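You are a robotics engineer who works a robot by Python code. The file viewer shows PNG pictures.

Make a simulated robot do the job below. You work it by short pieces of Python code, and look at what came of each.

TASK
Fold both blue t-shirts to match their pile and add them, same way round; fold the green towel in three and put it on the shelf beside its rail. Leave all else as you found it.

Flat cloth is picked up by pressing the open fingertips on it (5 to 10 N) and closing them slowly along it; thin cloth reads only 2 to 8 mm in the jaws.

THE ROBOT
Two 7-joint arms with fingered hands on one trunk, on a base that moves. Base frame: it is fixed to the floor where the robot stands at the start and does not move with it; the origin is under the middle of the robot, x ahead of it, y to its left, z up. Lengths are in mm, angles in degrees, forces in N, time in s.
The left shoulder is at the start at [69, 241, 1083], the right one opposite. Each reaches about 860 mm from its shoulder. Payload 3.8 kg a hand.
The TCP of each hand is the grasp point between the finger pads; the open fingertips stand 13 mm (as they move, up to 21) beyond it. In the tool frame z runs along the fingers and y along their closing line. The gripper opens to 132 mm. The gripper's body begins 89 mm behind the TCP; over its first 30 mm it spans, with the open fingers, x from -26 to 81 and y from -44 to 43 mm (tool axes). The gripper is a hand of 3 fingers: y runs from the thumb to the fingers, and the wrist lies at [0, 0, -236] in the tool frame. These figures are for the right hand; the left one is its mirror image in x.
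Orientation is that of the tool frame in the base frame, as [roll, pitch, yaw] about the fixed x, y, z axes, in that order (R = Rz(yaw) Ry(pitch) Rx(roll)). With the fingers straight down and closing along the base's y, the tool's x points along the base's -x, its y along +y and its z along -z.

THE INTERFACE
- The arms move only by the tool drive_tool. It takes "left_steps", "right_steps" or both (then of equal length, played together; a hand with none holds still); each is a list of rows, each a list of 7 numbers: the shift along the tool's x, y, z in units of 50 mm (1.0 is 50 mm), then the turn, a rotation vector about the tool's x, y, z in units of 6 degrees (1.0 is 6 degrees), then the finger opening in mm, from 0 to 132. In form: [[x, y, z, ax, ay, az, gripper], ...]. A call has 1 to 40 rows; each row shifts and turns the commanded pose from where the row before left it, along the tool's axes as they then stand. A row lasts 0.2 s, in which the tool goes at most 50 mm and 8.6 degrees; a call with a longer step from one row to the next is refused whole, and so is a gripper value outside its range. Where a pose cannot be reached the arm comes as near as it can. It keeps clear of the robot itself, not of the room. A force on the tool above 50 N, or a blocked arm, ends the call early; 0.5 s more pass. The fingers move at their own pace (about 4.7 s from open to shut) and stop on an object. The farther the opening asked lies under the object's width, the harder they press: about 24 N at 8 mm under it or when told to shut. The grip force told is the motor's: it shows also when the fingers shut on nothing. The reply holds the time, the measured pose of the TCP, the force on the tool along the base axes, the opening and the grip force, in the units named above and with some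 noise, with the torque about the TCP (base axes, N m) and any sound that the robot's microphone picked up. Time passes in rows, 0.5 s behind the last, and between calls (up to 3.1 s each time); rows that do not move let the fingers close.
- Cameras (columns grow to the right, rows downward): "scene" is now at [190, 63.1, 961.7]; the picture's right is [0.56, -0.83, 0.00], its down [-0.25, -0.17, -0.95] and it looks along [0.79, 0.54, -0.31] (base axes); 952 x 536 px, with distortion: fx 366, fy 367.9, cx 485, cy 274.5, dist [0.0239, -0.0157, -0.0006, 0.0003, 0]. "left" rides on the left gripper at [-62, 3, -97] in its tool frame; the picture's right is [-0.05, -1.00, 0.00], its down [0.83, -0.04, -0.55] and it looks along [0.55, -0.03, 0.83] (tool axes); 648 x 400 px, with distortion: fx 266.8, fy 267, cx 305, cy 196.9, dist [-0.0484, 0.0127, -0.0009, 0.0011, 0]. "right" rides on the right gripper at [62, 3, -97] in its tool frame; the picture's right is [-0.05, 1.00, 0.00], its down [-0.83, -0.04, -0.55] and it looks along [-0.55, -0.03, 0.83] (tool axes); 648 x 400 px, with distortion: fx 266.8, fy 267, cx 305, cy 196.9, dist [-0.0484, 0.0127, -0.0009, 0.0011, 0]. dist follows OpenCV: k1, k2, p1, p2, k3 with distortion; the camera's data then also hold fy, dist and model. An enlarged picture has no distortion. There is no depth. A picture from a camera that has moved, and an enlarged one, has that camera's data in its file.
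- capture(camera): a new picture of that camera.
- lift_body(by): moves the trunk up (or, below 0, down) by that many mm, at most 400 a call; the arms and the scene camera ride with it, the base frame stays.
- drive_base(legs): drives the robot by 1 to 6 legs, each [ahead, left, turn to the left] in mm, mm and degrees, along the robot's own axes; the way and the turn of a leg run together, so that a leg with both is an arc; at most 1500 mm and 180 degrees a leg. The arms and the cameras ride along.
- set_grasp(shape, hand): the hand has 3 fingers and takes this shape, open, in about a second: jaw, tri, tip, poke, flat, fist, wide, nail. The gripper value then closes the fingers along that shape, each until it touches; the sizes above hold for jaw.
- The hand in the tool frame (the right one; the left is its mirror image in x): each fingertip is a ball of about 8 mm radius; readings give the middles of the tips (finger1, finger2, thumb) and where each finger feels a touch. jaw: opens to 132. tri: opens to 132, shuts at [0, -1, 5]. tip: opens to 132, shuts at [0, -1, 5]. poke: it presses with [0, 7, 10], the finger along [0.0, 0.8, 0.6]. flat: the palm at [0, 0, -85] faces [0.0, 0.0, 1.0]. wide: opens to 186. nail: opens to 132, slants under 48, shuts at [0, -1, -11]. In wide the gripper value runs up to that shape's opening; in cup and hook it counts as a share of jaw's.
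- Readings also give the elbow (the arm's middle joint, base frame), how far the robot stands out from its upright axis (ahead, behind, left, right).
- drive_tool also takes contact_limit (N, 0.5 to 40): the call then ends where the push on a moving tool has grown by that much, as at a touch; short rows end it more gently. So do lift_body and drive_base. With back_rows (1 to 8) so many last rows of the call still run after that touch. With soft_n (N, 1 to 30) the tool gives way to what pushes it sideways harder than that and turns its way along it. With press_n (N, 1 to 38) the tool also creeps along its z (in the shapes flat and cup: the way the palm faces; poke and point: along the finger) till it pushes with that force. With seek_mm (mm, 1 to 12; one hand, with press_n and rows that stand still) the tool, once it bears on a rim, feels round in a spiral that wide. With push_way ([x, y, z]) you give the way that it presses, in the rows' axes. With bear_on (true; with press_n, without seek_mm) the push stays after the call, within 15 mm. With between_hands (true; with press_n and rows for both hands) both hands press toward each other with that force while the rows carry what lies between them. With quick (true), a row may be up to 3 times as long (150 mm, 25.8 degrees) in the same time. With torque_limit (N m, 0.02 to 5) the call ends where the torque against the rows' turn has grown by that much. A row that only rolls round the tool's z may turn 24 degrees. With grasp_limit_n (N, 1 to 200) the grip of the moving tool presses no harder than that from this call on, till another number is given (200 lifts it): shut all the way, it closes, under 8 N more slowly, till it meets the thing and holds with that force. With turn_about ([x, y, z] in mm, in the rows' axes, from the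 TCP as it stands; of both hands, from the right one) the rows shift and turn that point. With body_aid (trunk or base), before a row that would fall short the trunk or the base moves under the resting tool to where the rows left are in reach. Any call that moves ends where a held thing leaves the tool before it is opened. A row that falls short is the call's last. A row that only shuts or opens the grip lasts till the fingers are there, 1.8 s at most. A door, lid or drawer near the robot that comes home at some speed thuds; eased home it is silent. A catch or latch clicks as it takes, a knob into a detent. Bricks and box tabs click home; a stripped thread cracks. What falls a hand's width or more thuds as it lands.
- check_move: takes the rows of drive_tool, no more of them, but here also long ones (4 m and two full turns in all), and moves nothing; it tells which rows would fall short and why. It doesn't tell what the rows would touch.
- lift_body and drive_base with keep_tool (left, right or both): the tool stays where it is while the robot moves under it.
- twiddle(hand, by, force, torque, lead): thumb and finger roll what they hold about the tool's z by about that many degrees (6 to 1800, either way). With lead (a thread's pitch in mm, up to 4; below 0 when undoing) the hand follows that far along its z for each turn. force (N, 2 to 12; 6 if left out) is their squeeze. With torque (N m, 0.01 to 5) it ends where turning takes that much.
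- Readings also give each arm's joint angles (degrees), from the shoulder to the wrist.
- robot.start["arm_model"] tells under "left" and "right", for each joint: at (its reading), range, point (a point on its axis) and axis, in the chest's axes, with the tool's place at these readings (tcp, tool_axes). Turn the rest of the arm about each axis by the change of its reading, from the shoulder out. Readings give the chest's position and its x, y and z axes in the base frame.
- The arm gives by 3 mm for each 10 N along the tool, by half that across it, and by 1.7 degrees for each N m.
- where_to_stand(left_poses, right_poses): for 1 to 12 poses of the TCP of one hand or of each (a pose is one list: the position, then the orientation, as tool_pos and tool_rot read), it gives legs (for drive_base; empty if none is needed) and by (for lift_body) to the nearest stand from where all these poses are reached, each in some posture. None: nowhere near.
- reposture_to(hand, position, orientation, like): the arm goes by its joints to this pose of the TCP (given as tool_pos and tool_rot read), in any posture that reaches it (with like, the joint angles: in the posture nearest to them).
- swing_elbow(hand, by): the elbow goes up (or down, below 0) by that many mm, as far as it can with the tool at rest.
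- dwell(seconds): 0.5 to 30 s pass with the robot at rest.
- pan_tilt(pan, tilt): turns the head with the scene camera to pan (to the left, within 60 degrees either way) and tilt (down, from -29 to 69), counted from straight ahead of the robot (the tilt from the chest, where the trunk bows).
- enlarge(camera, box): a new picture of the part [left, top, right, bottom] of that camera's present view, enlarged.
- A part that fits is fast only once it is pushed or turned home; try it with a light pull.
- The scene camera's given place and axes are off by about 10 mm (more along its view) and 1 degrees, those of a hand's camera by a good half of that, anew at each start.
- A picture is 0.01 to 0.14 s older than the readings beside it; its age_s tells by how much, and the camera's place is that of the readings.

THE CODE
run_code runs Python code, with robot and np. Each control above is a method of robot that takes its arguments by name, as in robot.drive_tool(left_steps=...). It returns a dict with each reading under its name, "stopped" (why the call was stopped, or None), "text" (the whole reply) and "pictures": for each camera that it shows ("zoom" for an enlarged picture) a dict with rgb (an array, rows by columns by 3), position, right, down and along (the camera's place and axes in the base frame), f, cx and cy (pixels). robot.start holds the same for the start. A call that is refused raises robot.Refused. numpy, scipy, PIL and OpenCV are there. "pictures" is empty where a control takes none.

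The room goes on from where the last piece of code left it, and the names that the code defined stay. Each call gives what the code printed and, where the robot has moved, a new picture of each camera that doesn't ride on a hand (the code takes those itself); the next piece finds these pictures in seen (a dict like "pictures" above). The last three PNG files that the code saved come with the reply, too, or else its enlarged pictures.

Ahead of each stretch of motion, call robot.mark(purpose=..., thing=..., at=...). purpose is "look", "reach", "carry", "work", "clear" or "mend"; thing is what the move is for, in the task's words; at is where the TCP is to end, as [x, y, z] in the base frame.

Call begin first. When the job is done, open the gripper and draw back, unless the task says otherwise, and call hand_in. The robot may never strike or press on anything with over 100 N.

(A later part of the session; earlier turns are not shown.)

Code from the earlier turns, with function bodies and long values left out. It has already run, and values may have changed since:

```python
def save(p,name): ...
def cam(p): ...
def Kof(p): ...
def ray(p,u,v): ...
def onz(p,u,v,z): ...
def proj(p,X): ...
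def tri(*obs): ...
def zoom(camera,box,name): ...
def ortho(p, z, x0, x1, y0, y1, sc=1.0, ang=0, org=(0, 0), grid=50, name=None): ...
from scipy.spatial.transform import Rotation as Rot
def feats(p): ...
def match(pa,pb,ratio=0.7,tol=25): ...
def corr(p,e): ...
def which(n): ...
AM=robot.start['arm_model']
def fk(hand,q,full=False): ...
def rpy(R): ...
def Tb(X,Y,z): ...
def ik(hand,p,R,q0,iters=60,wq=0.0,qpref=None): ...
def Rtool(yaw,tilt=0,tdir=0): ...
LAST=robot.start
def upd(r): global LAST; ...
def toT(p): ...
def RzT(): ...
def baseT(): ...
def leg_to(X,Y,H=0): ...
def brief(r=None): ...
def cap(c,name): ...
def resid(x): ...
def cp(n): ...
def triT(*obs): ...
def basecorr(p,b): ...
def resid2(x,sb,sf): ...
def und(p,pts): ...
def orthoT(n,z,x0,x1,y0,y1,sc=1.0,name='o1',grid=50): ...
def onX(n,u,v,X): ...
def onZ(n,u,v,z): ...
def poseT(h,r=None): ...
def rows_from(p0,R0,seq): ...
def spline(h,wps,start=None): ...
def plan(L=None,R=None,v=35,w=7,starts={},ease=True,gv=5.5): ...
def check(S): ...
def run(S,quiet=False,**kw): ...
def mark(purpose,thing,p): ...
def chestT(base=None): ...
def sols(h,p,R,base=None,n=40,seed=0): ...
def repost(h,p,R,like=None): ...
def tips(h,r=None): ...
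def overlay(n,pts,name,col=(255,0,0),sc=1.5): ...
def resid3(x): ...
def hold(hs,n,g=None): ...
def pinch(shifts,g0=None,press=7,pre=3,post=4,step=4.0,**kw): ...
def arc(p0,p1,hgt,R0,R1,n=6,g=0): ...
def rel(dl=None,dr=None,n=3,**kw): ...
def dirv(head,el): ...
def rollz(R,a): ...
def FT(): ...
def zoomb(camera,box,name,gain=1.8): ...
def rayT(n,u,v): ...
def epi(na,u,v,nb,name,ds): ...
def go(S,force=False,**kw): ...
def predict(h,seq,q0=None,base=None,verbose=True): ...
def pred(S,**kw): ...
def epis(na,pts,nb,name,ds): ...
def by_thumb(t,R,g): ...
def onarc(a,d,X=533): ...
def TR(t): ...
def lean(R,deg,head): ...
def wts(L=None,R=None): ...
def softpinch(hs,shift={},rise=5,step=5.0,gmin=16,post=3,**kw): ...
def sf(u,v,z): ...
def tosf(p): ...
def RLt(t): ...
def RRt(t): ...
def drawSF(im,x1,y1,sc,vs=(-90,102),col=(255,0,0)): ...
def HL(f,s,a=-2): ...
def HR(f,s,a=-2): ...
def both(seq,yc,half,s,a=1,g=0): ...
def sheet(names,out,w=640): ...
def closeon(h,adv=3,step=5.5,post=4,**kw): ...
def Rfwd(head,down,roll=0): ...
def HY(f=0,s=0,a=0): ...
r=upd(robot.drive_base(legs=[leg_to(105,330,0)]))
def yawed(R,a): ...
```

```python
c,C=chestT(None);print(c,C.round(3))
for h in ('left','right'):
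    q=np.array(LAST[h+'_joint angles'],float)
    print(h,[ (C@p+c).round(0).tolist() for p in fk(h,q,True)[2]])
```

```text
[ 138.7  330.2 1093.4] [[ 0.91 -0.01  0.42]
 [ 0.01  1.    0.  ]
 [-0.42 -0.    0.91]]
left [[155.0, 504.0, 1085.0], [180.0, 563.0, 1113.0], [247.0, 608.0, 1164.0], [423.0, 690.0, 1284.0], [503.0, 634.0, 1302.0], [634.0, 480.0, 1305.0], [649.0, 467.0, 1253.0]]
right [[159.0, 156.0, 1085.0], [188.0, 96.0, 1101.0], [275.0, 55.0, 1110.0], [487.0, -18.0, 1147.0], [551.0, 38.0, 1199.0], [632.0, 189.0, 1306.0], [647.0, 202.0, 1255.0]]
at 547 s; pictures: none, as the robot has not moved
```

```python
def family(h,p,R,base=None,n=60,seed=0):
    c,C=chestT(base);rg=np.array(AM[h]['range'],float);rs=np.random.RandomState(seed);out=[]
    for i in range(n):
        q0=rg[:,0]+rs.rand(7)*(rg[:,1]-rg[:,0])
        q,e=ik(h,C.T@(np.array(p,float)-c),C.T@R,q0,iters=60)
        if e<1:
            pts=fk(h,q,True)[2];out.append((q,C@pts[3]+c,C@pts[5]+c))
    out.sort(key=lambda o:o[1][2]);return out
for h,p,R in (('right',(850,247,1015),HR(128,50,0)),('left',(850,478,1015),HL(128,50,0))):
    F=family(h,p,R,n=80)
    print(h,len(F))
    for q,e,w in F[::2]: print('  ',q.round(0),e.round(0),w.round(0))
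```

```text
right 46
   [  70.   14.   18.   57.  110.  -57. -121.] [434.  79. 885.] [730.  66. 922.]
   [ 72.  10.  26.  57. -78.  61.  61.] [435.  98. 886.] [730.  66. 921.]
   [  69.   19.    9.   57.  121.  -52. -123.] [433.  57. 887.] [730.  66. 922.]
   [  74.    7.   34.   57.   94.  -65. -119.] [437. 115. 890.] [730.  66. 922.]
   [  69.   22.    3.   57.  128.  -49. -126.] [434.  43. 891.] [730.  66. 922.]
   [ 69.  22.   2.  57. -50.  49.  53.] [434.  41. 892.] [730.  66. 921.]
   [  79.    1.   50.   57. -100.   74.   61.] [443. 148. 905.] [730.  66. 921.]
   [  85.   -3.   65.   58.   67.  -81. -121.] [451. 173. 926.] [730.  66. 922.]
   [ 76.  42. -41.  57.  11.  41.  24.] [449. -31. 952.] [730.  66. 921.]
   [ 76.  42. -42.  57.  13.  41.  23.] [449. -32. 954.] [730.  66. 921.]
   [  77.   43.  -45.   57. -163.  -42. -159.] [451. -35. 960.] [730.  66. 922.]
   [  77.   43.  -45.   57. -163.  -42. -159.] [451. -35. 960.] [730.  66. 922.]
   [  77.   43.  -46.   57. -163.  -42. -159.] [451. -35. 960.] [730.  66. 921.]
   [  77.   43.  -46.   57. -162.  -42. -160.] [451. -35. 961.] [730.  66. 921.]
   [ 80.  45. -53.  57.  27.  43.  16.] [455. -40. 974.] [730.  66. 921.]
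   [ 81.  46. -55.  57.  29.  43.  15.] [456. -41. 977.] [730.  66. 921.]
   [ 82.  47. -59.  58.  34.  44.  12.] [458. -42. 984.] [730.  66. 922.]
   [  84.   48.  -64.   58. -141.  -46. -170.] [461. -43. 994.] [730.  66. 921.]
   [ 85.  48. -65.  58.  41.  46.   9.] [462. -44. 997.] [730.  66. 921.]
   [ 91.  50. -79.  58.  55.  51.   3.] [ 471.  -43. 1023.] [730.  66. 921.]
   [ 101.   50. -103.   58.   75.   60.   -2.] [ 484.  -29. 1063.] [730.  66. 922.]
   [ 116.    5.  142.   57.    1. -101. -151.] [ 498.  182. 1071.] [730.  66. 922.]
   [ 110.   46. -125.   57.   92.   70.   -3.] [ 496.   -3. 1094.] [730.  66. 922.]
left 49
   [  72.   17.   25.   52.  108.  -65. -120.] [437. 606. 898.] [730. 659. 922.]
   [  71.   21.   16.   51.  118.  -61. -122.] [434. 624. 899.] [730. 659. 922.]
   [  71.   22.   13.   51.  121.  -60. -123.] [433. 629. 900.] [730. 659. 921.]
   [  70.   24.   10.   51.  125.  -58. -124.] [433. 637. 902.] [730. 659. 921.]
   [  75.   12.   38.   52.   95.  -71. -119.] [442. 580. 903.] [730. 659. 922.]
   [ 70.  26.   5.  51. -49.  56.  54.] [432. 647. 904.] [730. 659. 922.]
   [ 70.  28.   0.  51. -43.  55.  52.] [432. 655. 908.] [730. 659. 922.]
   [  70.   31.   -5.   51.  143.  -53. -130.] [431. 665. 912.] [730. 659. 922.]
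   [ 73.  40. -27.  51.  -8.  49.  37.] [434. 699. 940.] [730. 659. 922.]
   [  89.    3.   78.   52.   59.  -90. -123.] [466. 521. 949.] [730. 659. 921.]
   [ 77.  45. -43.  52.  12.  49.  28.] [439. 714. 965.] [730. 659. 922.]
   [ 77.  46. -45.  52.  15.  49.  27.] [440. 716. 969.] [730. 659. 922.]
   [  78.   47.  -47.   52. -163.  -50. -155.] [441. 717. 972.] [730. 659. 922.]
   [  78.   47.  -47.   52. -163.  -50. -155.] [441. 717. 972.] [730. 659. 921.]
   [  78.   47.  -48.   52. -162.  -50. -155.] [441. 717. 973.] [730. 659. 921.]
   [ 80.  48. -53.  52.  23.  50.  23.] [443. 720. 981.] [730. 659. 921.]
   [  81.   49.  -55.   52. -154.  -51. -159.] [445. 721. 985.] [730. 659. 921.]
   [ 82.  49. -58.  52.  29.  51.  20.] [446. 722. 989.] [730. 659. 922.]
   [ 83.  50. -62.  52.  33.  52.  18.] [448. 723. 996.] [730. 659. 922.]
   [  85.   51.  -66.   52. -143.  -53. -163.] [ 450.  723. 1002.] [730. 659. 921.]
   [ 86.  51. -71.  52.  42.  54.  15.] [ 452.  724. 1010.] [730. 659. 922.]
   [ 92.  52. -84.  52.  54.  58.  11.] [ 459.  721. 1031.] [730. 659. 922.]
   [ 97.  52. -97.  52.  65.  63.   8.] [ 466.  715. 1051.] [730. 659. 922.]
   [ 105.   50. -116.   52.   80.   70.    5.] [ 477.  698. 1076.] [730. 659. 922.]
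   [ 112.   45. -138.   52.   98.   79.    5.] [ 489.  670. 1098.] [730. 659. 922.]
at 547 s; pictures: none, as the robot has not moved
```

```python
print(onX('t0',373,70,850),onX('t0',565,72,855))
c,C=chestT(None)
Rg={'right':HR(138,52,0),'left':HL(138,52,0)}
Pg={'right':np.array([858,253,1025.]),'left':np.array([853,472,1021.])}
Pp={h:Pg[h]-Rg[h][:,2]*70 for h in Pg};print(Pp)
qR,e=ik('right',C.T@(Pp['right']-c),C.T@Rg['right'],[98,50,-90,58,65,55,0]);print(qR.round(0),e)
q0=np.array(LAST['right_joint angles'],float)
for t in np.linspace(0,1,11):
    p,R,pts,_=fk('right',q0+(qR-q0)*t,True);print(round(t,1),(C@p+c).round(0),(C@R)[:,2].round(2),'elb',(C@pts[3]+c).round(0),'wr',(C@pts[5]+c).round(0))
qLp,e=ik('left',C.T@(Pp['left']-c),C.T@Rg['left'],[98,50,-90,58,65,55,0]);print(qLp.round(0),e)
S=plan(L=[((770,490,1040),HL(70,45,0),60),(Pp['left'],Rg['left'],60),(Pg['left'],Rg['left'],60)])
o=predict('left',S['left'])
for x in o[::2]: print(x[0].round(0),round(x[1],1),x[2].round(0),x[3].round(0))
```

```text
[ 850.  492. 1000.] [ 855.  234. 1003.]
{'right': array([829.16, 197.84, 992.97]), 'left': array([824.16, 527.16, 988.97])}
[ 92.  50. -92.  48.  59.  70.   0.] 0.016096671218822224
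0.0 [ 697.  246. 1086.] [ 0.27  0.24 -0.93] elb [ 487.  -18. 1147.] wr [ 632.  189. 1306.]
0.1 [ 753.  272. 1065.] [ 0.39  0.36 -0.85] elb [ 488.  -20. 1134.] wr [ 662.  186. 1265.]
0.2 [ 808.  286. 1048.] [ 0.51  0.45 -0.73] elb [ 489.  -21. 1121.] wr [ 687.  179. 1221.]
0.3 [ 857.  288. 1036.] [ 0.63  0.5  -0.59] elb [ 489.  -23. 1109.] wr [ 708.  169. 1176.]
0.4 [ 897.  281. 1029.] [ 0.73  0.53 -0.43] elb [ 488.  -25. 1096.] wr [ 725.  155. 1130.]
0.5 [ 924.  268. 1024.] [ 0.79  0.55 -0.26] elb [ 487.  -27. 1083.] wr [ 737.  137. 1084.]
0.6 [ 936.  254. 1021.] [ 0.81  0.58 -0.08] elb [ 485.  -30. 1070.] wr [ 744.  117. 1040.]
0.7 [ 931.  239. 1018.] [0.78 0.62 0.09] elb [ 482.  -32. 1057.] wr [747.  93. 997.]
0.8 [ 911.  226. 1014.] [0.7  0.67 0.24] elb [ 479.  -35. 1045.] wr [745.  68. 956.]
0.9 [ 877.  213. 1005.] [0.58 0.73 0.37] elb [ 475.  -39. 1032.] wr [740.  40. 919.]
1.0 [829. 198. 993.] [0.41 0.79 0.46] elb [ 470.  -42. 1020.] wr [732.  12. 885.]
[ 90.  50. -93.  40.  57.  77.   8.] 0.23449355638828562
left max err 10.5 lowest elbow [ 466.  688. 1000.] end elbow [ 475.  677. 1014.] end q [  92.   44.  -83.   35. -132.  -70. -169.]
[ 145.   62. -101.   87.  -62.   66. -133.] 0.0 [ 418.  703. 1281.] [ 629.  491. 1298.]
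[ 142.   71. -101.   96.  -70.   51. -137.] 0.0 [ 400.  747. 1262.] [ 612.  536. 1262.]
[ 136.   78. -101.  103.  -77.   36. -142.] 0.0 [ 383.  782. 1237.] [ 602.  578. 1218.]
[ 127.   82.  -99.  105.  -78.   19. -154.] 0.2 [ 372.  805. 1208.] [ 601.  617. 1166.]
[  74.   72.  -36.  102.  -90.   29. -171.] 1.5 [ 373.  824. 1049.] [ 608.  649. 1110.]
[ 107.   82.  -93.   99. -117.  -14. -140.] 0.0 [ 377.  820. 1150.] [ 618.  668. 1059.]
[  96.   78.  -86.   92. -116.  -26. -156.] 0.1 [ 386.  818. 1110.] [ 632.  682. 1008.]
[  91.   72.  -84.   81. -120.  -40. -164.] 0.0 [ 402.  803. 1077.] [655. 695. 959.]
[  87.   64.  -84.   66. -126.  -55. -169.] 0.0 [ 423.  777. 1042.] [685. 706. 917.]
[  87.   52.  -83.   45. -131.  -71. -171.] 0.2 [ 448.  729. 1009.] [720. 713. 885.]
[  91.   43.  -83.   32. -132.  -72. -168.] 0.1 [ 473.  678. 1008.] [753. 672. 903.]
at 547 s; pictures: none, as the robot has not moved
```

```python
def GR(f,s,psi=0): return yawed(HR(f,s,0),-psi)
def GL(f,s,psi=0): return yawed(HL(f,s,0),psi)
Rg={'right':GR(155,68,19),'left':GL(155,68,19)}
Pg={'right':np.array([857,255,1022.]),'left':np.array([852,471,1019.])}
Pp={h:Pg[h]-Rg[h][:,2]*55 for h in Pg};print(Pp,Rg['right'].round(2))
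def jpath(h,q1,n=10):
    q0=np.array(LAST[h+'_joint angles'],float)
    for t in np.linspace(0,1,n+1):
        p,R,pts,_=fk(h,q0+(q1-q0)*t,True);print(round(t,1),(C@p+c).round(0),(C@R)[:,2].round(2),'elb',(C@pts[3]+c).round(0),'wr',(C@pts[5]+c).round(0))
Pi=np.array([650,240,1120.]);Ri=GR(125,68,5)
F=family('right',Pi,Ri,n=60)
for q,e,w in F[::2]: print('  ',q.round(0),e.round(0),w.round(0))
```

```text
{'right': array([ 832.16,  209.62, 1003.33]), 'left': array([ 827.16,  516.38, 1000.33])} [[-0.25 -0.86  0.45]
 [ 0.48  0.3   0.83]
 [-0.84  0.42  0.34]]
   [ 58.  11.  25. 115.  83. -75. -66.] [380.  72. 833.] [ 559.   28. 1069.]
   [ 59.   9.  27. 115.  82. -78. -66.] [382.  85. 834.] [ 559.   28. 1069.]
   [ 53.  29.  11. 114. -85.  55. 114.] [365. -25. 848.] [ 559.   28. 1069.]
   [  76.  -12.   52.  116. -114.  105.  106.] [407. 211. 888.] [ 558.   28. 1069.]
   [ 51.  46.  -1. 114. 109. -37. -71.] [ 354. -101.  893.] [ 559.   28. 1069.]
   [  82.  -16.   60.  116.   61. -112.  -78.] [413. 237. 912.] [ 559.   28. 1069.]
   [  85.  -17.   63.  116.   59. -114.  -79.] [415. 245. 922.] [ 558.   28. 1069.]
   [  57.   69.  -22.  115.  160.  -17. -110.] [ 347. -171.  995.] [ 558.   28. 1069.]
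   [ 58.  70. -24. 115. -15.  17.  64.] [ 347. -173. 1003.] [ 559.   28. 1069.]
   [ 63.  76. -33. 115.  12.  17.  40.] [ 348. -181. 1036.] [ 559.   28. 1069.]
   [  65.   78.  -36.  115. -160.  -17. -146.] [ 348. -183. 1046.] [ 559.   28. 1069.]
   [ 68.  80. -40. 115.  29.  19.  25.] [ 348. -185. 1060.] [ 559.   28. 1069.]
   [  69.   81.  -43.  115. -147.  -19. -158.] [ 349. -185. 1066.] [ 559.   28. 1069.]
   [  73.   82.  -47.  115. -140.  -21. -164.] [ 349. -185. 1078.] [ 559.   28. 1069.]
   [ 77.  84. -53. 116.  46.  23.  11.] [ 350. -185. 1092.] [ 559.   28. 1069.]
   [  78.   85.  -55.  116. -132.  -23. -171.] [ 350. -185. 1096.] [ 559.   28. 1069.]
   [ 87.  87. -66. 116.  56.  27.   3.] [ 352. -183. 1117.] [ 559.   28. 1069.]
   [ 120.   87. -107.  116. -109.  -39.  171.] [ 361. -165. 1184.] [ 559.   28. 1069.]
   [ 144.   80. -140.  115.  -99.  -53.  166.] [ 373. -129. 1244.] [ 559.   28. 1069.]
   [-28. 145.  30. 108. -92. -61. 171.] [ 361.  -94. 1258.] [ 558.   28. 1069.]
   [-26. 146.  28. 108.  89.  62.  -9.] [ 362.  -89. 1262.] [ 559.   28. 1069.]
at 547 s; pictures: none, as the robot has not moved
```

```python
Pi=np.array([715,235,1110.]);Ri=GR(150,70,12)
qRi,e=ik('right',C.T@(Pi-c),C.T@Ri,[92,72,-70,95,62,45,20]);print(qRi.round(0),e)
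jpath('right',qRi)
Lw=[((735,440,1110),GL(65,72,5),58),((770,490,1060),GL(120,74,12),56),(Pp['left'],Rg['left'],54),(Pg['left'],Rg['left'],54)]
Rw=[((750,228,1080),GR(152,69,14),58),((790,218,1040),GR(154,68,17),56),(Pp['right'],Rg['right'],54),(Pg['right'],Rg['right'],54)]
S=plan(L=Lw,R=Rw,starts={'right':(Pi,Ri,59)})
oL=predict('left',S['left']);oR=predict('right',S['right'],q0=qRi)
for o in (oL,oR):
    for x in o[::3]+o[-1:]: print(x[0].round(0),round(x[1],1),x[2].round(0),x[3].round(0))
```

```text
[ 89.  76. -70.  98.  47.  36. -15.] 0.0113199290368538
0.0 [ 697.  246. 1086.] [ 0.27  0.24 -0.93] elb [ 487.  -18. 1147.] wr [ 632.  189. 1306.]
0.1 [ 739.  255. 1080.] [ 0.42  0.33 -0.85] elb [ 482.  -34. 1138.] wr [ 640.  177. 1281.]
0.2 [ 776.  258. 1080.] [ 0.54  0.4  -0.74] elb [ 476.  -49. 1130.] wr [ 647.  163. 1254.]
0.3 [ 805.  258. 1085.] [ 0.65  0.46 -0.6 ] elb [ 469.  -63. 1123.] wr [ 652.  149. 1227.]
0.4 [ 826.  257. 1093.] [ 0.72  0.52 -0.46] elb [ 461.  -78. 1116.] wr [ 655.  133. 1200.]
0.5 [ 835.  255. 1101.] [ 0.76  0.58 -0.3 ] elb [ 452.  -91. 1110.] wr [ 656.  117. 1173.]
0.6 [ 833.  253. 1109.] [ 0.75  0.64 -0.15] elb [ 442. -105. 1105.] wr [ 655.  100. 1145.]
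0.7 [ 819.  251. 1115.] [ 0.7   0.71 -0.02] elb [ 431. -118. 1100.] wr [ 652.   83. 1118.]
0.8 [ 794.  248. 1117.] [0.62 0.78 0.11] elb [ 420. -130. 1097.] wr [ 647.   64. 1091.]
0.9 [ 759.  243. 1115.] [0.51 0.84 0.21] elb [ 408. -142. 1094.] wr [ 639.   45. 1065.]
1.0 [ 715.  235. 1110.] [0.36 0.88 0.3 ] elb [ 395. -153. 1092.] wr [ 629.   26. 1040.]
left max err 114.1 lowest elbow [425. 709. 934.] end elbow [461. 699. 998.] end q [  85.   45.  -48.   38. -163.  -61. -171.]
right max err 0.3 lowest elbow [ 460.  -60. 1018.] end elbow [ 477.  -30. 1024.] end q [ 92.  47. -75.  51.  40.  51. -15.]
[ 145.   62. -101.   86.  -61.   67. -134.] 0.0 [ 419.  701. 1281.] [ 630.  490. 1303.]
[ 139.   72.  -95.   95.  -62.   50. -146.] 0.0 [ 398.  757. 1253.] [ 612.  549. 1276.]
[ 125.   79.  -86.   99.  -52.   35. -170.] 0.1 [ 385.  795. 1207.] [ 613.  604. 1227.]
[  70.   39.    6.   97.  -98.   75. -171.] 45.4 [425. 709. 934.] [ 621.  653. 1153.]
[  60.   58.   -6.  106.  -99.   40. -171.] 114.1 [365. 801. 962.] [ 582.  668. 1119.]
[ 116.   78. -103.   89. -137.  -39. -131.] 0.0 [ 393.  802. 1170.] [ 652.  683. 1080.]
[ 105.   75.  -95.   82. -135.  -46. -156.] 0.0 [ 403.  801. 1131.] [ 666.  699. 1031.]
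[  85.   66.  -71.   69. -147.  -49. -171.] 0.0 [ 414.  788. 1048.] [691. 710. 967.]
[  84.   49.  -56.   36. -163.  -69. -171.] 94.6 [ 451.  720. 1001.] [741. 739. 932.]
[  85.   45.  -48.   38. -163.  -61. -171.] 30.3 [461. 699. 998.] [757. 690. 954.]
[ 89.  76. -70.  98.  47.  37. -15.] 0.0 [ 396. -152. 1091.] [ 630.   26. 1039.]
[ 89.  75. -70.  95.  47.  38. -16.] 0.0 [ 401. -148. 1085.] [ 638.   26. 1030.]
[ 88.  73. -70.  93.  47.  39. -17.] 0.1 [ 406. -143. 1079.] [ 646.   25. 1020.]
[ 88.  71. -70.  90.  46.  40. -17.] 0.1 [ 411. -138. 1072.] [ 655.   24. 1009.]
[ 87.  69. -71.  86.  45.  42. -18.] 0.1 [ 417. -131. 1063.] [665.  23. 996.]
[ 86.  66. -71.  81.  45.  44. -19.] 0.1 [ 424. -122. 1053.] [676.  21. 979.]
[ 86.  64. -71.  76.  44.  46. -20.] 0.1 [ 431. -111. 1042.] [688.  20. 962.]
[ 86.  59. -73.  66.  42.  50. -18.] 0.0 [ 444.  -90. 1028.] [708.  16. 937.]
[ 88.  53. -74.  55.  40.  54. -15.] 0.0 [ 460.  -60. 1018.] [733.  18. 924.]
[ 92.  47. -75.  51.  40.  51. -15.] 0.2 [ 477.  -30. 1024.] [750.  60. 942.]
at 547 s; pictures: none, as the robot has not moved
```

```python
Pi=np.array([665,235,1115.]);Ri=GR(150,70,12)
qRi,e=ik('right',C.T@(Pi-c),C.T@Ri,[95,80,-74,105,50,35,-10]);print(qRi.round(0),e)
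jpath('right',qRi)
PiL=np.array([790,505,1030.]);RiL=GL(155,68,19)
qLi,e=ik('left',C.T@(PiL-c),C.T@RiL,[95,66,-80,75,50,48,-10]);print(qLi.round(0),e)
jpath('left',qLi)
print(check(plan(R=[(Pi,GR(60,60,0),58)])))
```

```text
[ 87.  83. -69. 111.  56.  34. -25.] 0.06520913317857467
0.0 [ 697.  246. 1086.] [ 0.27  0.24 -0.93] elb [ 487.  -18. 1147.] wr [ 632.  189. 1306.]
0.1 [ 732.  254. 1079.] [ 0.41  0.33 -0.85] elb [ 480.  -37. 1138.] wr [ 636.  175. 1280.]
0.2 [ 762.  258. 1078.] [ 0.52  0.41 -0.75] elb [ 472.  -56. 1130.] wr [ 638.  160. 1254.]
0.3 [ 784.  260. 1080.] [ 0.62  0.49 -0.62] elb [ 463.  -74. 1123.] wr [ 639.  145. 1227.]
0.4 [ 797.  260. 1085.] [ 0.68  0.55 -0.48] elb [ 452.  -91. 1117.] wr [ 637.  129. 1200.]
0.5 [ 800.  260. 1091.] [ 0.7   0.62 -0.34] elb [ 440. -107. 1112.] wr [ 633.  113. 1172.]
0.6 [ 792.  259. 1098.] [ 0.7   0.69 -0.2 ] elb [ 427. -123. 1109.] wr [ 627.   96. 1145.]
0.7 [ 774.  257. 1104.] [ 0.66  0.75 -0.06] elb [ 413. -137. 1106.] wr [ 619.   79. 1119.]
0.8 [ 746.  253. 1108.] [0.58 0.81 0.07] elb [ 398. -151. 1105.] wr [ 608.   61. 1093.]
0.9 [ 709.  246. 1112.] [0.48 0.86 0.19] elb [ 382. -163. 1104.] wr [ 595.   44. 1068.]
1.0 [ 665.  235. 1115.] [0.36 0.88 0.3 ] elb [ 366. -175. 1106.] wr [ 579.   26. 1045.]
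[ 88.  66. -80.  71.  48.  55. -19.] 0.0822648016643819
0.0 [ 698.  422. 1085.] [ 0.27 -0.25 -0.93] elb [ 423.  690. 1284.] wr [ 634.  480. 1305.]
0.1 [ 678.  403. 1058.] [ 0.1  -0.4  -0.91] elb [ 433.  699. 1261.] wr [ 654.  497. 1273.]
0.2 [ 663.  385. 1043.] [-0.03 -0.55 -0.83] elb [ 442.  708. 1237.] wr [ 671.  515. 1240.]
0.3 [ 654.  371. 1038.] [-0.13 -0.69 -0.71] elb [ 447.  717. 1213.] wr [ 685.  535. 1205.]
0.4 [ 653.  362. 1040.] [-0.18 -0.82 -0.55] elb [ 450.  726. 1189.] wr [ 695.  556. 1169.]
0.5 [ 661.  362. 1046.] [-0.17 -0.91 -0.37] elb [ 451.  736. 1165.] wr [ 702.  578. 1133.]
0.6 [ 678.  370. 1053.] [-0.12 -0.98 -0.18] elb [ 449.  746. 1141.] wr [ 706.  601. 1096.]
0.7 [ 702.  388. 1057.] [-0.02 -1.   -0.01] elb [ 444.  756. 1118.] wr [ 706.  624. 1059.]
0.8 [ 731.  417. 1056.] [ 0.12 -0.98  0.14] elb [ 437.  766. 1096.] wr [ 702.  649. 1022.]
0.9 [ 761.  456. 1047.] [ 0.28 -0.92  0.26] elb [ 428.  776. 1075.] wr [695. 674. 985.]
1.0 [ 790.  505. 1030.] [ 0.45 -0.83  0.34] elb [ 417.  786. 1055.] wr [683. 700. 950.]
every row is in reach
right fingertips at the last pose, as now bent (base frame): [[615.0, 374.0, 1152.0], [635.0, 366.0, 1141.0], [587.0, 361.0, 1080.0]]
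at 547 s; pictures: scene
```

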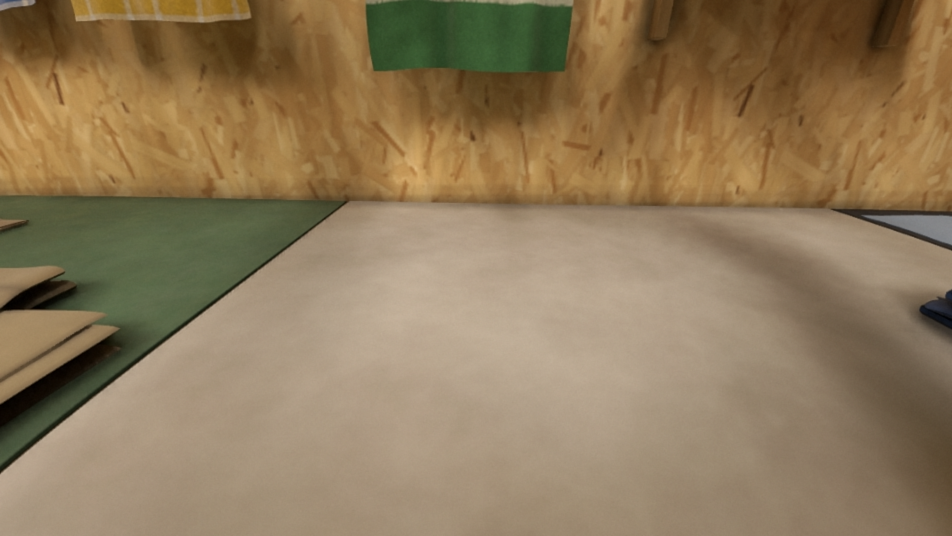

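```python
Rg={'right':GR(148,60,14),'left':GL(148,60,14)}
Pg={'right':np.array([858,255,1023.]),'left':np.array([853,471,1020.])}
Pi=np.array([665,232,1115.]);Ri=GR(145,66,12)
qRi,e=ik('right',C.T@(Pi-c),C.T@Ri,[112,85,-95,110,70,40,-15]);print(qRi.round(0),e);jpath('right',qRi,5)
PiL=np.array([770,508,1050.]);RiL=GL(148,62,14)
qLi,e=ik('left',C.T@(PiL-c),C.T@RiL,[105,68,-100,75,62,55,-10]);print(qLi.round(0),e);jpath('left',qLi,5)
Lw=[((815,515,1028),Rg['left'],56),((845,510,1019),Rg['left'],54),(Pg['left'],Rg['left'],54)]
Rw=[((790,210,1045),Rg['right'],56),((850,215,1021),Rg['right'],54),(Pg['right'],Rg['right'],54)]
def pullw(seq,half=107):
    L=[((X,yc+half,z),GL(f,s,ps),0) for X,yc,z,f,s,ps in seq];R=[((X,yc-half,z),GR(f,s,ps),0) for X,yc,z,f,s,ps in seq];return L,R
seq=[(790,362,1070,135,56,8),(680,360,1180,105,50,2),(580,355,1280,70,46,0),(520,350,1320,45,44,0),(650,345,1310,25,42,0),(790,342,1265,15,42,0),(640,342,1100,20,42,0),(490,342,950,15,42,0),(560,342,885,0,42,0),(640,342,822,-15,42,0)]
L2,R2=pullw(seq)
S=plan(L=Lw+L2,R=Rw+R2,starts={'right':(Pi,Ri,59),'left':(PiL,RiL,59)},gv=0)
oL=predict('left',S['left'],q0=qLi);oR=predict('right',S['right'],q0=qRi)
for o,h in ((oL,'left'),(oR,'right')):
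    for i in list(range(0,len(o),3))+[len(o)-1]: x=o[i];print(S[h][i][0].round(0),x[0].round(0),round(x[1],1),x[2].round(0),x[3].round(0))
```

```text
[105.  85. -94. 114.  75.  43. -36.] 0.0030299883482179666
0.0 [ 697.  246. 1086.] [ 0.27  0.24 -0.93] elb [ 487.  -18. 1147.] wr [ 632.  189. 1306.]
0.2 [ 749.  276. 1078.] [ 0.49  0.43 -0.76] elb [ 472.  -52. 1146.] wr [ 633.  175. 1257.]
0.4 [ 773.  293. 1078.] [ 0.6   0.6  -0.52] elb [ 453.  -84. 1145.] wr [ 631.  150. 1202.]
0.6 [ 764.  295. 1084.] [ 0.61  0.75 -0.26] elb [ 430. -114. 1145.] wr [ 621.  117. 1145.]
0.8 [ 725.  277. 1095.] [0.53 0.85 0.03] elb [ 403. -142. 1146.] wr [ 600.   76. 1088.]
1.0 [ 665.  232. 1115.] [0.42 0.85 0.33] elb [ 372. -166. 1147.] wr [ 566.   32. 1036.]
[ 98.  70. -97.  79.  64.  61. -22.] 0.11274269677677791
0.0 [ 698.  422. 1085.] [ 0.27 -0.25 -0.93] elb [ 423.  690. 1284.] wr [ 634.  480. 1305.]
0.2 [ 646.  391. 1040.] [-0.09 -0.54 -0.84] elb [ 437.  710. 1244.] wr [ 667.  519. 1237.]
0.4 [ 624.  370. 1042.] [-0.26 -0.81 -0.53] elb [ 442.  730. 1204.] wr [ 686.  561. 1167.]
0.6 [ 645.  375. 1063.] [-0.2  -0.97 -0.13] elb [ 440.  751. 1165.] wr [ 692.  605. 1094.]
0.8 [ 702.  420. 1073.] [ 0.08 -0.97  0.21] elb [ 431.  771. 1128.] wr [ 684.  650. 1023.]
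1.0 [ 770.  508. 1050.] [ 0.46 -0.8   0.4 ] elb [ 415.  791. 1096.] wr [662. 696. 956.]
left max err 21.3 lowest elbow [ 469.  707. 1043.] end elbow [ 453.  743. 1122.] end q [ 109.   62. -104.   79.  154.  -57.   15.]
right max err 283.2 lowest elbow [ 504.  109. 1033.] end elbow [ 506.  101. 1041.] end q [  99.   23.  -21.    3.   81. -108.    2.]
[ 775.  509. 1047.] [ 98.  69. -97.  77.  64.  62. -21.] 0.1 [ 419.  788. 1093.] [667. 697. 953.]
[ 806.  515. 1031.] [ 97.  63. -97.  64.  64.  66. -17.] 0.0 [ 439.  762. 1071.] [697. 699. 933.]
[ 850.  496. 1019.] [ 97.  51. -98.  45.  63.  69.  -9.] 0.0 [ 469.  707. 1043.] [739. 679. 919.]
[ 800.  469. 1061.] [100.  65. -95.  77.  70.  55. -14.] 0.1 [ 436.  767. 1093.] [681. 651. 967.]
[ 729.  468. 1130.] [108.  84. -92. 108.  86.  35. -13.] 0.0 [ 366.  827. 1155.] [ 587.  645. 1065.]
[ 659.  466. 1201.] [124.  99. -91. 126. 122.  11. -22.] 0.2 [ 292.  854. 1200.] [ 502.  641. 1180.]
[ 598.  463. 1265.] [ 169.  103. -114.  127.  102.  -20.   29.] 0.0 [ 248.  855. 1234.] [ 439.  634. 1301.]
[ 538.  459. 1309.] [169. 100. -95. 119. 123. -49.  38.] 0.0 [ 253.  844. 1257.] [ 399.  626. 1401.]
[ 555.  455. 1318.] [166.  89. -92. 101. 136. -65.  40.] 0.0 [ 290.  808. 1294.] [ 452.  617. 1456.]
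[ 659.  452. 1309.] [157.  71. -95.  70. 144. -76.  29.] 0.1 [ 363.  737. 1315.] [ 586.  610. 1469.]
[ 761.  450. 1287.] [146.  39. -95.   8. 147. -99.   9.] 3.4 [ 452.  580. 1287.] [ 700.  608. 1451.]
[ 752.  449. 1212.] [142.  58. -95.  50. 147. -79.  18.] 0.1 [ 433.  686. 1272.] [ 701.  607. 1380.]
[ 678.  449. 1138.] [142.  77. -98.  89. 142. -58.  26.] 0.0 [ 378.  774. 1258.] [ 621.  607. 1305.]
[ 603.  449. 1066.] [ 141.   88. -102.  114.  134.  -45.   34.] 0.0 [ 334.  818. 1239.] [ 546.  607. 1232.]
[525. 449. 997.] [ 139.   96. -109.  133.  122.  -35.   43.] 0.0 [ 299.  844. 1220.] [ 474.  607. 1165.]
[514. 449. 915.] [ 129.   91. -114.  131.  124.  -29.   38.] 0.1 [ 333.  833. 1204.] [ 491.  607. 1089.]
[598. 449. 853.] [ 115.   73. -106.   99.  148.  -45.   19.] 0.1 [ 417.  782. 1158.] [ 621.  607. 1028.]
[640. 449. 822.] [ 109.   62. -104.   79.  154.  -57.   15.] 0.0 [ 453.  743. 1122.] [685. 607. 992.]
[ 680.  229. 1106.] [104.  83. -94. 110.  74.  45. -35.] 0.0 [ 381. -161. 1141.] [ 580.   30. 1026.]
[ 769.  211. 1055.] [ 99.  68. -95.  85.  70.  56. -30.] 0.0 [ 433. -115. 1095.] [661.  24. 960.]
[ 855.  230. 1021.] [ 98.  48. -97.  50.  67.  63. -17.] 0.1 [ 483.  -27. 1047.] [744.  46. 921.]
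[ 801.  255. 1062.] [101.  61. -93.  80.  76.  50. -23.] 0.1 [ 457.  -83. 1087.] [682.  74. 967.]
[ 729.  254. 1129.] [106.  79. -87. 111. 102.  32. -31.] 0.1 [ 401. -144. 1143.] [ 586.   77. 1065.]
[ 659.  252. 1201.] [130.  92. -95. 128. 154.  19. -52.] 0.0 [ 336. -169. 1214.] [ 501.   78. 1180.]
[ 598.  249. 1265.] [ 169.   96. -124.  126.  163.   -0.  -34.] 39.4 [ 282. -173. 1259.] [ 475.   56. 1265.]
[ 538.  245. 1309.] [169.  95. -93. 121. 117. -47.  48.] 0.0 [ 277. -165. 1277.] [ 398.   78. 1401.]
[ 555.  241. 1318.] [166.  86. -91. 102. 133. -63.  45.] 0.0 [ 307. -133. 1303.] [ 452.   79. 1456.]
[ 659.  238. 1309.] [156.  70. -93.  72. 141. -74.  33.] 0.1 [ 374.  -67. 1316.] [ 586.   80. 1469.]
[ 761.  236. 1287.] [147.  42. -93.  16. 145. -95.  13.] 0.2 [ 453.   73. 1292.] [ 705.   77. 1453.]
[ 752.  235. 1212.] [ 140.   34.  -93.    3.  146. -103.    6.] 26.0 [ 475.  109. 1255.] [ 738.   79. 1395.]
[ 678.  235. 1138.] [ 136.   33.  -95.    3.  149. -112.    2.] 95.1 [ 487.  113. 1227.] [ 760.   87. 1347.]
[ 603.  235. 1066.] [ 129.   31. -107.    3.  163. -114.    1.] 178.2 [ 502.  113. 1182.] [ 786.   92. 1271.]
[525. 235. 997.] [ 120.   26. -122.    3.  163. -114.   -4.] 228.9 [ 510.  117. 1118.] [ 806.  108. 1162.]
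[514. 235. 915.] [ 108.   24. -129.    3.  163. -114.   -6.] 232.0 [ 506.  108. 1044.] [ 804.   96. 1026.]
[598. 235. 853.] [ 101.   23.  -25.    3.   85. -113.   -1.] 119.1 [ 507.  105. 1052.] [797.  87. 979.]
[640. 235. 822.] [  99.   23.  -21.    3.   81. -108.    2.] 73.0 [ 506.  101. 1041.] [793.  82. 958.]
at 547 s; pictures: none, as the robot has not moved
```

```python
def rp(h,p,R,like):
    rot=Rot.from_matrix(RzT()@R).as_euler('xyz',degrees=True)
    return upd(robot.reposture_to(hand=h,position=[float(x) for x in Tb(*p)],orientation=[float(x) for x in rot],like=[float(x) for x in like]))
Pi=np.array([678,228,1108.]);Ri=GR(146,64,12)
qRi,e=ik('right',C.T@(Pi-c),C.T@Ri,[102,84,-90,112,72,41,-34]);print(qRi.round(0),e);jpath('right',qRi,5)
mark('reach','green towel',Pg['right'])
r=rp('right',Pi,Ri,qRi);brief()
```

```text
[100.  83. -89. 111.  74.  44. -37.] 0.008189838620117679
0.0 [ 697.  246. 1086.] [ 0.27  0.24 -0.93] elb [ 487.  -18. 1147.] wr [ 632.  189. 1306.]
0.2 [ 752.  276. 1074.] [ 0.49  0.44 -0.76] elb [ 473.  -51. 1141.] wr [ 637.  173. 1253.]
0.4 [ 780.  292. 1074.] [ 0.6   0.61 -0.51] elb [ 455.  -83. 1136.] wr [ 637.  148. 1195.]
0.6 [ 774.  292. 1080.] [ 0.62  0.75 -0.23] elb [ 434. -112. 1132.] wr [ 629.  115. 1135.]
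0.8 [ 738.  273. 1091.] [0.54 0.84 0.06] elb [ 408. -139. 1130.] wr [ 609.   75. 1076.]
1.0 [ 678.  228. 1108.] [0.43 0.83 0.36] elb [ 379. -164. 1131.] wr [ 577.   32. 1022.]
Traceback (most recent call last):
  File "code229", line 7, in <module>
    r=rp('right',Pi,Ri,qRi);brief()
  File "code229", line 3, in rp
    return upd(robot.reposture_to(hand=h,position=[float(x) for x in Tb(*p)],orientation=[float(x) for x in rot],like=[float(x) for x in like]))
               ~~~~~~~~~~~~~~~~~~^^^^^^^^^^^^^^^^^^^^^^^^^^^^^^^^^^^^^^^^^^^^^^^^^^^^^^^^^^^^^^^^^^^^^^^^^^^^^^^^^^^^^^^^^^^^^^^^^^^^^^^^^^^^^^
Refused: it found no way there; nothing moved
at 547 s; pictures: scene
```

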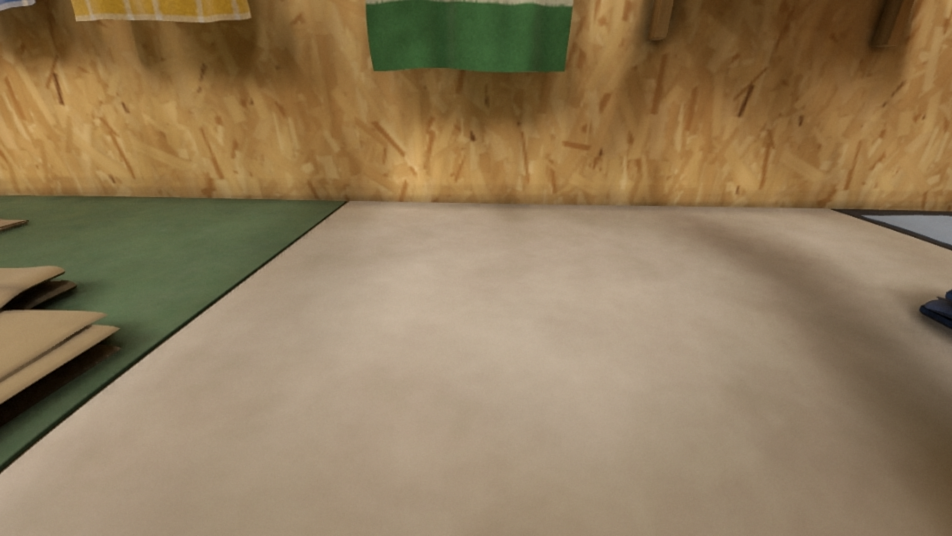

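```python
PiL=np.array([780,512,1045.]);RiL=GL(148,61,14)
qLi,e=ik('left',C.T@(PiL-c),C.T@RiL,[93,68,-88,75,56,57,-15]);print(qLi.round(0),e);jpath('left',qLi,5)
mark('reach','green towel',Pg['left'])
r=rp('left',PiL,RiL,qLi);brief()
```

```text
[ 91.  69. -86.  75.  58.  59. -18.] 0.004899886610609875
0.0 [ 698.  422. 1085.] [ 0.27 -0.25 -0.93] elb [ 423.  690. 1284.] wr [ 634.  480. 1305.]
0.2 [ 653.  386. 1041.] [-0.07 -0.55 -0.83] elb [ 440.  709. 1239.] wr [ 669.  517. 1237.]
0.4 [ 636.  364. 1043.] [-0.23 -0.82 -0.52] elb [ 447.  729. 1193.] wr [ 691.  558. 1165.]
0.6 [ 659.  371. 1062.] [-0.17 -0.98 -0.12] elb [ 445.  750. 1148.] wr [ 699.  603. 1091.]
0.8 [ 715.  420. 1070.] [ 0.1  -0.97  0.22] elb [ 433.  771. 1107.] wr [ 692.  649. 1018.]
1.0 [ 780.  512. 1045.] [ 0.46 -0.79  0.41] elb [ 414.  791. 1069.] wr [671. 698. 948.]
Traceback (most recent call last):
  File "code230", line 4, in <module>
    r=rp('left',PiL,RiL,qLi);brief()
  File "code229", line 3, in rp
    return upd(robot.reposture_to(hand=h,position=[float(x) for x in Tb(*p)],orientation=[float(x) for x in rot],like=[float(x) for x in like]))
               ~~~~~~~~~~~~~~~~~~^^^^^^^^^^^^^^^^^^^^^^^^^^^^^^^^^^^^^^^^^^^^^^^^^^^^^^^^^^^^^^^^^^^^^^^^^^^^^^^^^^^^^^^^^^^^^^^^^^^^^^^^^^^^^^
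Refused: it found no way there; nothing moved
at 547 s; pictures: scene
```

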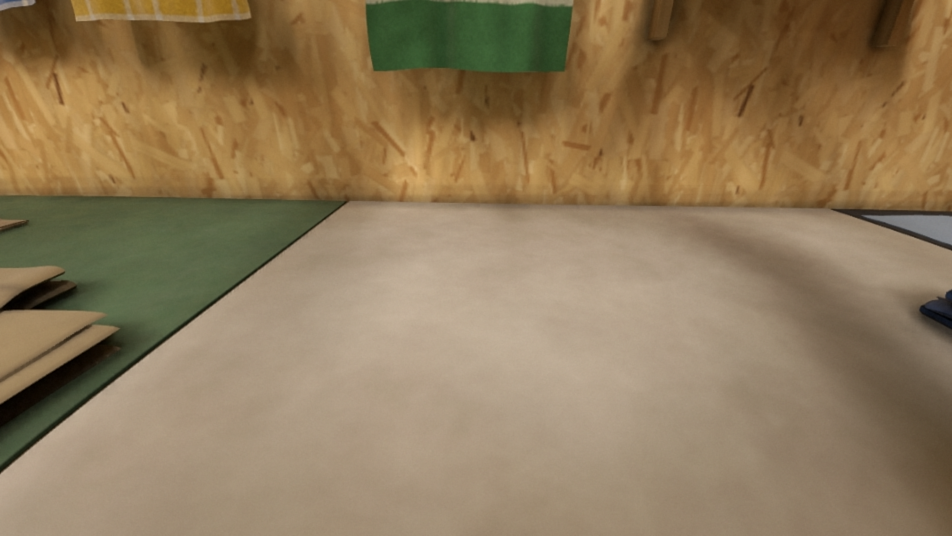

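```python
def jseq(h,qs,g=58,n=12,q0=None):
    q0=np.array(LAST[h+'_joint angles'] if q0 is None else q0,float);out=[];c,C=chestT(None)
    for q1 in qs:
        for t in np.linspace(0,1,n+1)[1:]:
            p,R=fk(h,q0+(np.array(q1)-q0)*t);out.append((C@p+c,C@R,g))
        q0=np.array(q1,float)
    return out
sL=jseq('left',[qLi],n=16);sR=jseq('right',[qRi],n=16)
print(check({'left':sL}));print(check({'right':sR}));print(check({'left':sL,'right':sR}))
oL=predict('left',sL);oR=predict('right',sR)
for o in (oL,oR):
    for x in o[1::2]: print(x[0].round(0),round(x[1],1),x[2].round(0),x[3].round(0))
```

```text
every row is in reach
left fingertips at the last pose, as now bent (base frame): [[636.0, 632.0, 1058.0], [641.0, 647.0, 1076.0], [696.0, 668.0, 1026.0]]
every row is in reach
right fingertips at the last pose, as now bent (base frame): [[583.0, 367.0, 1122.0], [595.0, 357.0, 1140.0], [653.0, 360.0, 1088.0]]
every row is in reach
left fingertips at the last pose, as now bent (base frame): [[636.0, 632.0, 1058.0], [641.0, 647.0, 1076.0], [696.0, 668.0, 1026.0]]
right fingertips at the last pose, as now bent (base frame): [[583.0, 367.0, 1122.0], [595.0, 357.0, 1140.0], [653.0, 360.0, 1088.0]]
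left max err 0.0 lowest elbow [ 420.  786. 1084.] end elbow [ 420.  786. 1084.] end q [ 96.  69. -94.  75.  63.  62. -20.]
right max err 0.2 lowest elbow [347. -74. 864.] end elbow [347. -74. 864.] end q [  49.   39.   -1.  109.  118.  -32. -109.]
[ 139.   61. -100.   83.  -45.   68. -118.] 0.0 [ 434.  702. 1257.] [ 657.  503. 1263.]
[ 133.   62.  -99.   82.  -30.   67. -104.] 0.0 [ 442.  713. 1230.] [ 676.  527. 1220.]
[127.  63. -98.  81. -14.  65. -91.] 0.0 [ 446.  725. 1204.] [ 689.  553. 1175.]
[121.  64. -97.  80.   2.  64. -77.] 0.0 [ 447.  737. 1178.] [ 696.  580. 1129.]
[115.  65. -97.  78.  17.  63. -64.] 0.0 [ 444.  749. 1153.] [ 698.  608. 1082.]
[108.  66. -96.  77.  33.  63. -50.] 0.0 [ 439.  761. 1129.] [ 695.  638. 1036.]
[102.  67. -95.  76.  48.  62. -35.] 0.0 [ 431.  774. 1106.] [686. 668. 991.]
[ 96.  69. -94.  75.  63.  62. -20.] 0.0 [ 420.  786. 1084.] [671. 698. 948.]
[106.  51. -41.  88.  79. -89.  45.] 0.0 [ 485.  -30. 1122.] [ 635.  180. 1274.]
[101.  52. -40.  91.  75. -75.  31.] 0.0 [ 480.  -43. 1095.] [ 638.  167. 1239.]
[ 94.  53. -37.  94.  71. -62.  17.] 0.0 [ 471.  -58. 1068.] [ 637.  151. 1202.]
[ 87.  55. -35.  97.  71. -48.   2.] 0.0 [ 457.  -75. 1042.] [ 634.  132. 1165.]
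[ 80.  57. -33. 100.  75. -34. -16.] 0.1 [ 438.  -94. 1017.] [ 627.  110. 1127.]
[ 72.  59. -30. 103.  88. -22. -43.] 0.0 [ 414. -114.  995.] [ 615.   85. 1091.]
[ 60.  51. -16. 106. 108. -23. -82.] 0.0 [ 383. -108.  932.] [ 599.   59. 1055.]
[  49.   39.   -1.  109.  118.  -32. -109.] 0.1 [347. -74. 864.] [ 577.   32. 1022.]
at 547 s; pictures: scene
```

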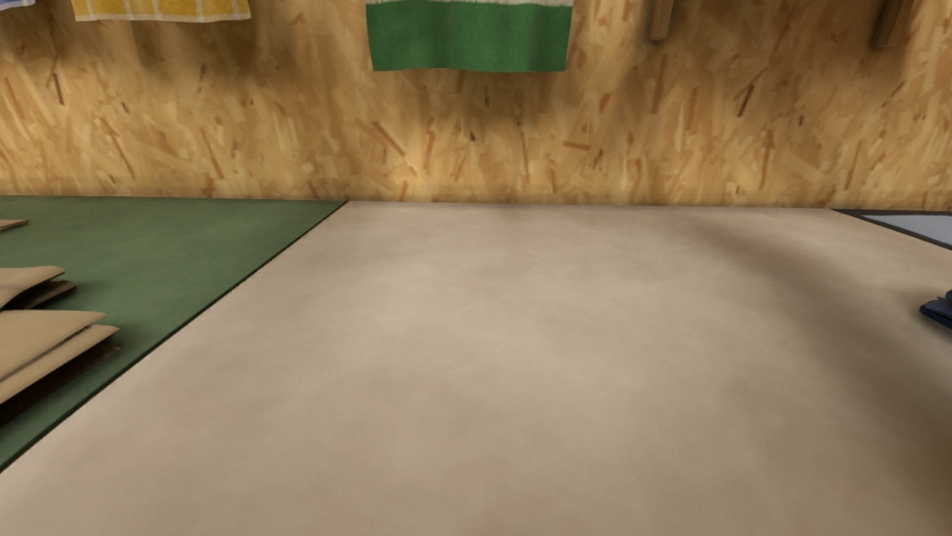

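```python
def swivel(h,q,dz):
    c,C=chestT(None);q=np.array(q,float);p,R,pts,axs=fk(h,q,True);z0=(C@pts[3]+c)[2]
    for i in range(400):
        pc,Rc,pts,axs=fk(h,q,True);z=(C@pts[3]+c)[2]
        if (z-z0-dz)*np.sign(dz)>=0: break
        J=np.concatenate([np.cross(axs,pc-pts).T,200*axs.T]);n=np.linalg.svd(J)[2][-1]
        z2=(C@fk(h,q+n*0.5,True)[2][3]+c)[2]
        q=q+n*np.sign((z2-z)*dz)*1.0;q,e=ik(h,p,R,q,iters=5)
    return q
for dz in (90,130):
    q1=swivel('right',LAST['right_joint angles'],dz);print('dz',dz,q1.round(0))
    sR=jseq('right',[qRi],n=16,q0=q1);oR=predict('right',sR,q0=q1)
    for s_,x in list(zip(sR,oR))[1::2]: print(s_[0].round(0),x[0].round(0),round(x[1],1),x[2].round(0),x[3].round(0))
```

```text
dz 90 [133.  60. -80.  85. 107. -80.  55.]
right max err 0.2 lowest elbow [ 374. -170. 1108.] end elbow [ 374. -170. 1108.] end q [ 90.  82. -77. 111.  70.  40. -35.]
[ 734.  257. 1070.] [126.  63. -78.  89. 101. -66.  44.] 0.0 [ 451.  -57. 1213.] [ 639.  169. 1268.]
[ 762.  265. 1061.] [120.  65. -76.  92.  95. -53.  33.] 0.0 [ 449.  -75. 1188.] [ 642.  149. 1229.]
[ 779.  269. 1059.] [114.  68. -74.  95.  91. -38.  21.] 0.0 [ 442.  -93. 1165.] [ 641.  129. 1191.]
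[ 783.  270. 1063.] [108.  70. -72.  98.  86. -24.   9.] 0.1 [ 433. -111. 1144.] [ 636.  108. 1153.]
[ 774.  267. 1070.] [102.  73. -72. 101.  86.  -9.  -6.] 0.2 [ 420. -128. 1128.] [ 627.   89. 1118.]
[ 753.  260. 1081.] [104.  77. -81. 104.  79.  11. -12.] 0.1 [ 407. -140. 1137.] [ 614.   69. 1083.]
[ 720.  247. 1094.] [ 97.  80. -79. 107.  75.  25. -24.] 0.1 [ 391. -155. 1120.] [ 597.   50. 1052.]
[ 678.  228. 1108.] [ 90.  82. -77. 111.  70.  40. -35.] 0.0 [ 374. -170. 1108.] [ 577.   32. 1022.]
dz 130 [144.  61. -97.  85. 116. -72.  51.]
right max err 0.2 lowest elbow [ 375. -169. 1112.] end elbow [ 375. -169. 1112.] end q [ 92.  82. -79. 111.  71.  41. -35.]
[ 734.  256. 1066.] [138.  64. -95.  89. 111. -58.  41.] 0.0 [ 436.  -50. 1252.] [ 640.  168. 1265.]
[ 761.  263. 1055.] [132.  66. -94.  92. 105. -43.  30.] 0.0 [ 437.  -69. 1228.] [ 644.  148. 1225.]
[ 778.  268. 1052.] [126.  69. -92.  95.  99. -29.  19.] 0.0 [ 434.  -87. 1205.] [ 642.  127. 1186.]
[ 782.  269. 1056.] [120.  72. -90.  98.  94. -15.   8.] 0.1 [ 428. -105. 1184.] [ 637.  107. 1148.]
[ 774.  266. 1065.] [114.  74. -90. 101.  85.  -0.   0.] 0.0 [ 419. -121. 1167.] [ 627.   87. 1113.]
[ 754.  258. 1078.] [105.  77. -83. 104.  81.  12. -13.] 0.1 [ 406. -140. 1139.] [ 614.   68. 1080.]
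[ 721.  246. 1092.] [ 98.  80. -81. 107.  76.  26. -24.] 0.1 [ 391. -155. 1124.] [ 597.   50. 1050.]
[ 678.  228. 1108.] [ 92.  82. -79. 111.  71.  41. -35.] 0.0 [ 375. -169. 1112.] [ 577.   32. 1022.]
at 547 s; pictures: none, as the robot has not moved
```

```python
mark('reach','green towel',Pg['right'])
upd(robot.swing_elbow(hand='right',by=110));brief()
c,C=chestT(None)
qRi,e=ik('right',C.T@(Pi-c),C.T@Ri,[100,83,-89,111,74,44,-37])
sL=jseq('left',[qLi],n=32);sR=jseq('right',[qRi],n=32)
def steps(h,seq):
    r=np.array(rows_from(*poseT(h),seq));return (np.linalg.norm(r[:,:3],axis=1)*50).max().round(1),(np.linalg.norm(r[:,3:6],axis=1)*6).max().round(1)
print(steps('left',sL),steps('right',sR))
oR=predict('right',sR)
for s_,x in list(zip(sR,oR))[3::4]: print(s_[0].round(0),x[0].round(0),round(x[1],1),x[2].round(0),x[3].round(0))
print(check({'left':sL,'right':sR}))
```

```text
t 548.4 stopped None baseT [103.8  333.67   0.4 ] chest [70.4, 351.0, 1093.4]
  left T [ 697.6  422.  1084.8] z [ 0.27 -0.25 -0.93] y [ 0.96 -0.01  0.28] F [ 0.12  0.08 -0.3 ] gap 58.8 grip 0.1 q [145.8, 59.6, -101.6, 84.0, -60.1, 69.6, -132.5] elb [ 423.  690. 1285.]
  right T [ 696.7  246.  1085.9] z [ 0.27  0.24 -0.93] y [ 0.96 -0.01  0.28] F [-0.02  0.92  0.  ] gap 59.3 grip 0.0 q [135.6, 60.8, -84.7, 85.5, 109.4, -77.8, 54.1] elb [ 445.  -38. 1249.]
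(np.float64(20.5), np.float64(7.6)) (np.float64(13.1), np.float64(4.3))
right max err 0.3 lowest elbow [ 374. -169. 1111.] end elbow [ 374. -169. 1111.] end q [ 91.  82. -78. 110.  71.  40. -35.]
[ 734.  257. 1068.] [129.  63. -83.  89. 104. -64.  43.] 0.0 [ 447.  -56. 1224.] [ 640.  169. 1266.]
[ 761.  264. 1059.] [123.  66. -81.  92.  98. -50.  32.] 0.0 [ 445.  -75. 1200.] [ 643.  148. 1227.]
[ 778.  268. 1057.] [117.  69. -79.  95.  93. -36.  20.] 0.0 [ 440.  -93. 1177.] [ 642.  127. 1189.]
[ 783.  269. 1061.] [111.  71. -77.  98.  88. -21.   9.] 0.0 [ 431. -110. 1156.] [ 636.  107. 1152.]
[ 774.  266. 1069.] [105.  74. -77. 101.  86.  -7.  -5.] 0.2 [ 419. -127. 1139.] [ 627.   88. 1116.]
[ 753.  259. 1080.] [105.  77. -82. 104.  80.  11. -13.] 0.0 [ 406. -140. 1139.] [ 614.   68. 1082.]
[ 721.  247. 1094.] [ 98.  80. -80. 107.  75.  26. -24.] 0.0 [ 391. -155. 1123.] [ 597.   50. 1051.]
[ 678.  228. 1108.] [ 91.  82. -78. 110.  71.  40. -35.] 0.0 [ 374. -169. 1111.] [ 577.   32. 1022.]
every row is in reach
left fingertips at the last pose, as now bent (base frame): [[636.0, 631.0, 1058.0], [641.0, 646.0, 1076.0], [696.0, 667.0, 1027.0]]
right fingertips at the last pose, as now bent (base frame): [[583.0, 368.0, 1122.0], [595.0, 357.0, 1140.0], [653.0, 361.0, 1087.0]]
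at 548 s; pictures: scene
```

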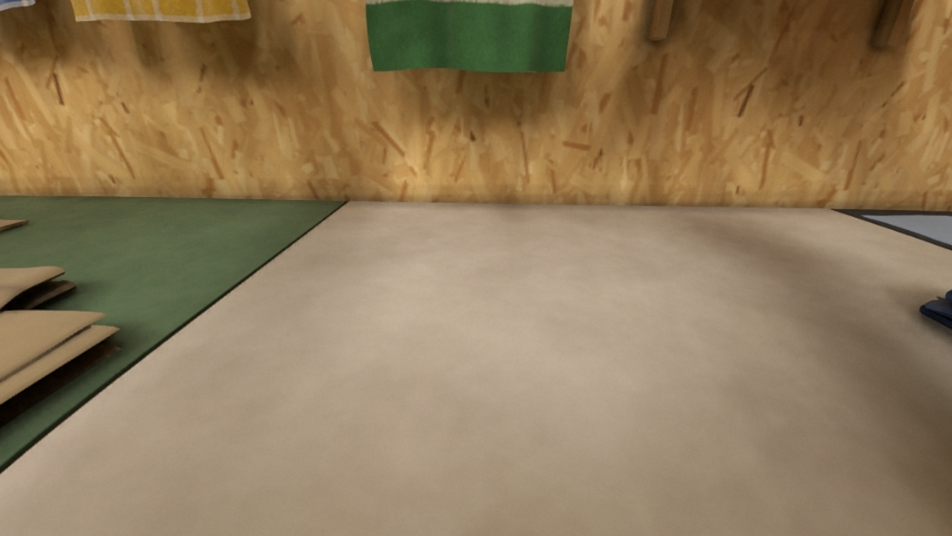

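```python
r=run({'left':sL[:24],'right':sR[:24]})
```

```text
t 554.0 stopped None baseT [103.8  333.67   0.4 ] chest [70.3, 351.1, 1093.7]
  left T [ 699.7  403.4 1071. ] z [ 0.02 -0.99  0.15] y [-0.92 -0.07 -0.38] F [ 0.55  0.2  -1.  ] gap 58.5 grip 0.0 q [108.5, 66.0, -96.2, 77.2, 33.1, 63.0, -49.8] elb [ 440.  760. 1129.]
  right T [ 753.2  259.6 1080.5] z [ 0.59  0.81 -0.01] y [-0.37  0.28  0.88] F [ 0.55  1.72 -0.6 ] gap 57.7 grip 0.0 q [79.1, 69.1, -45.8, 103.4, 106.4, -8.6, -50.8] elb [ 404. -142. 1048.]
at 554 s; pictures: scene
```

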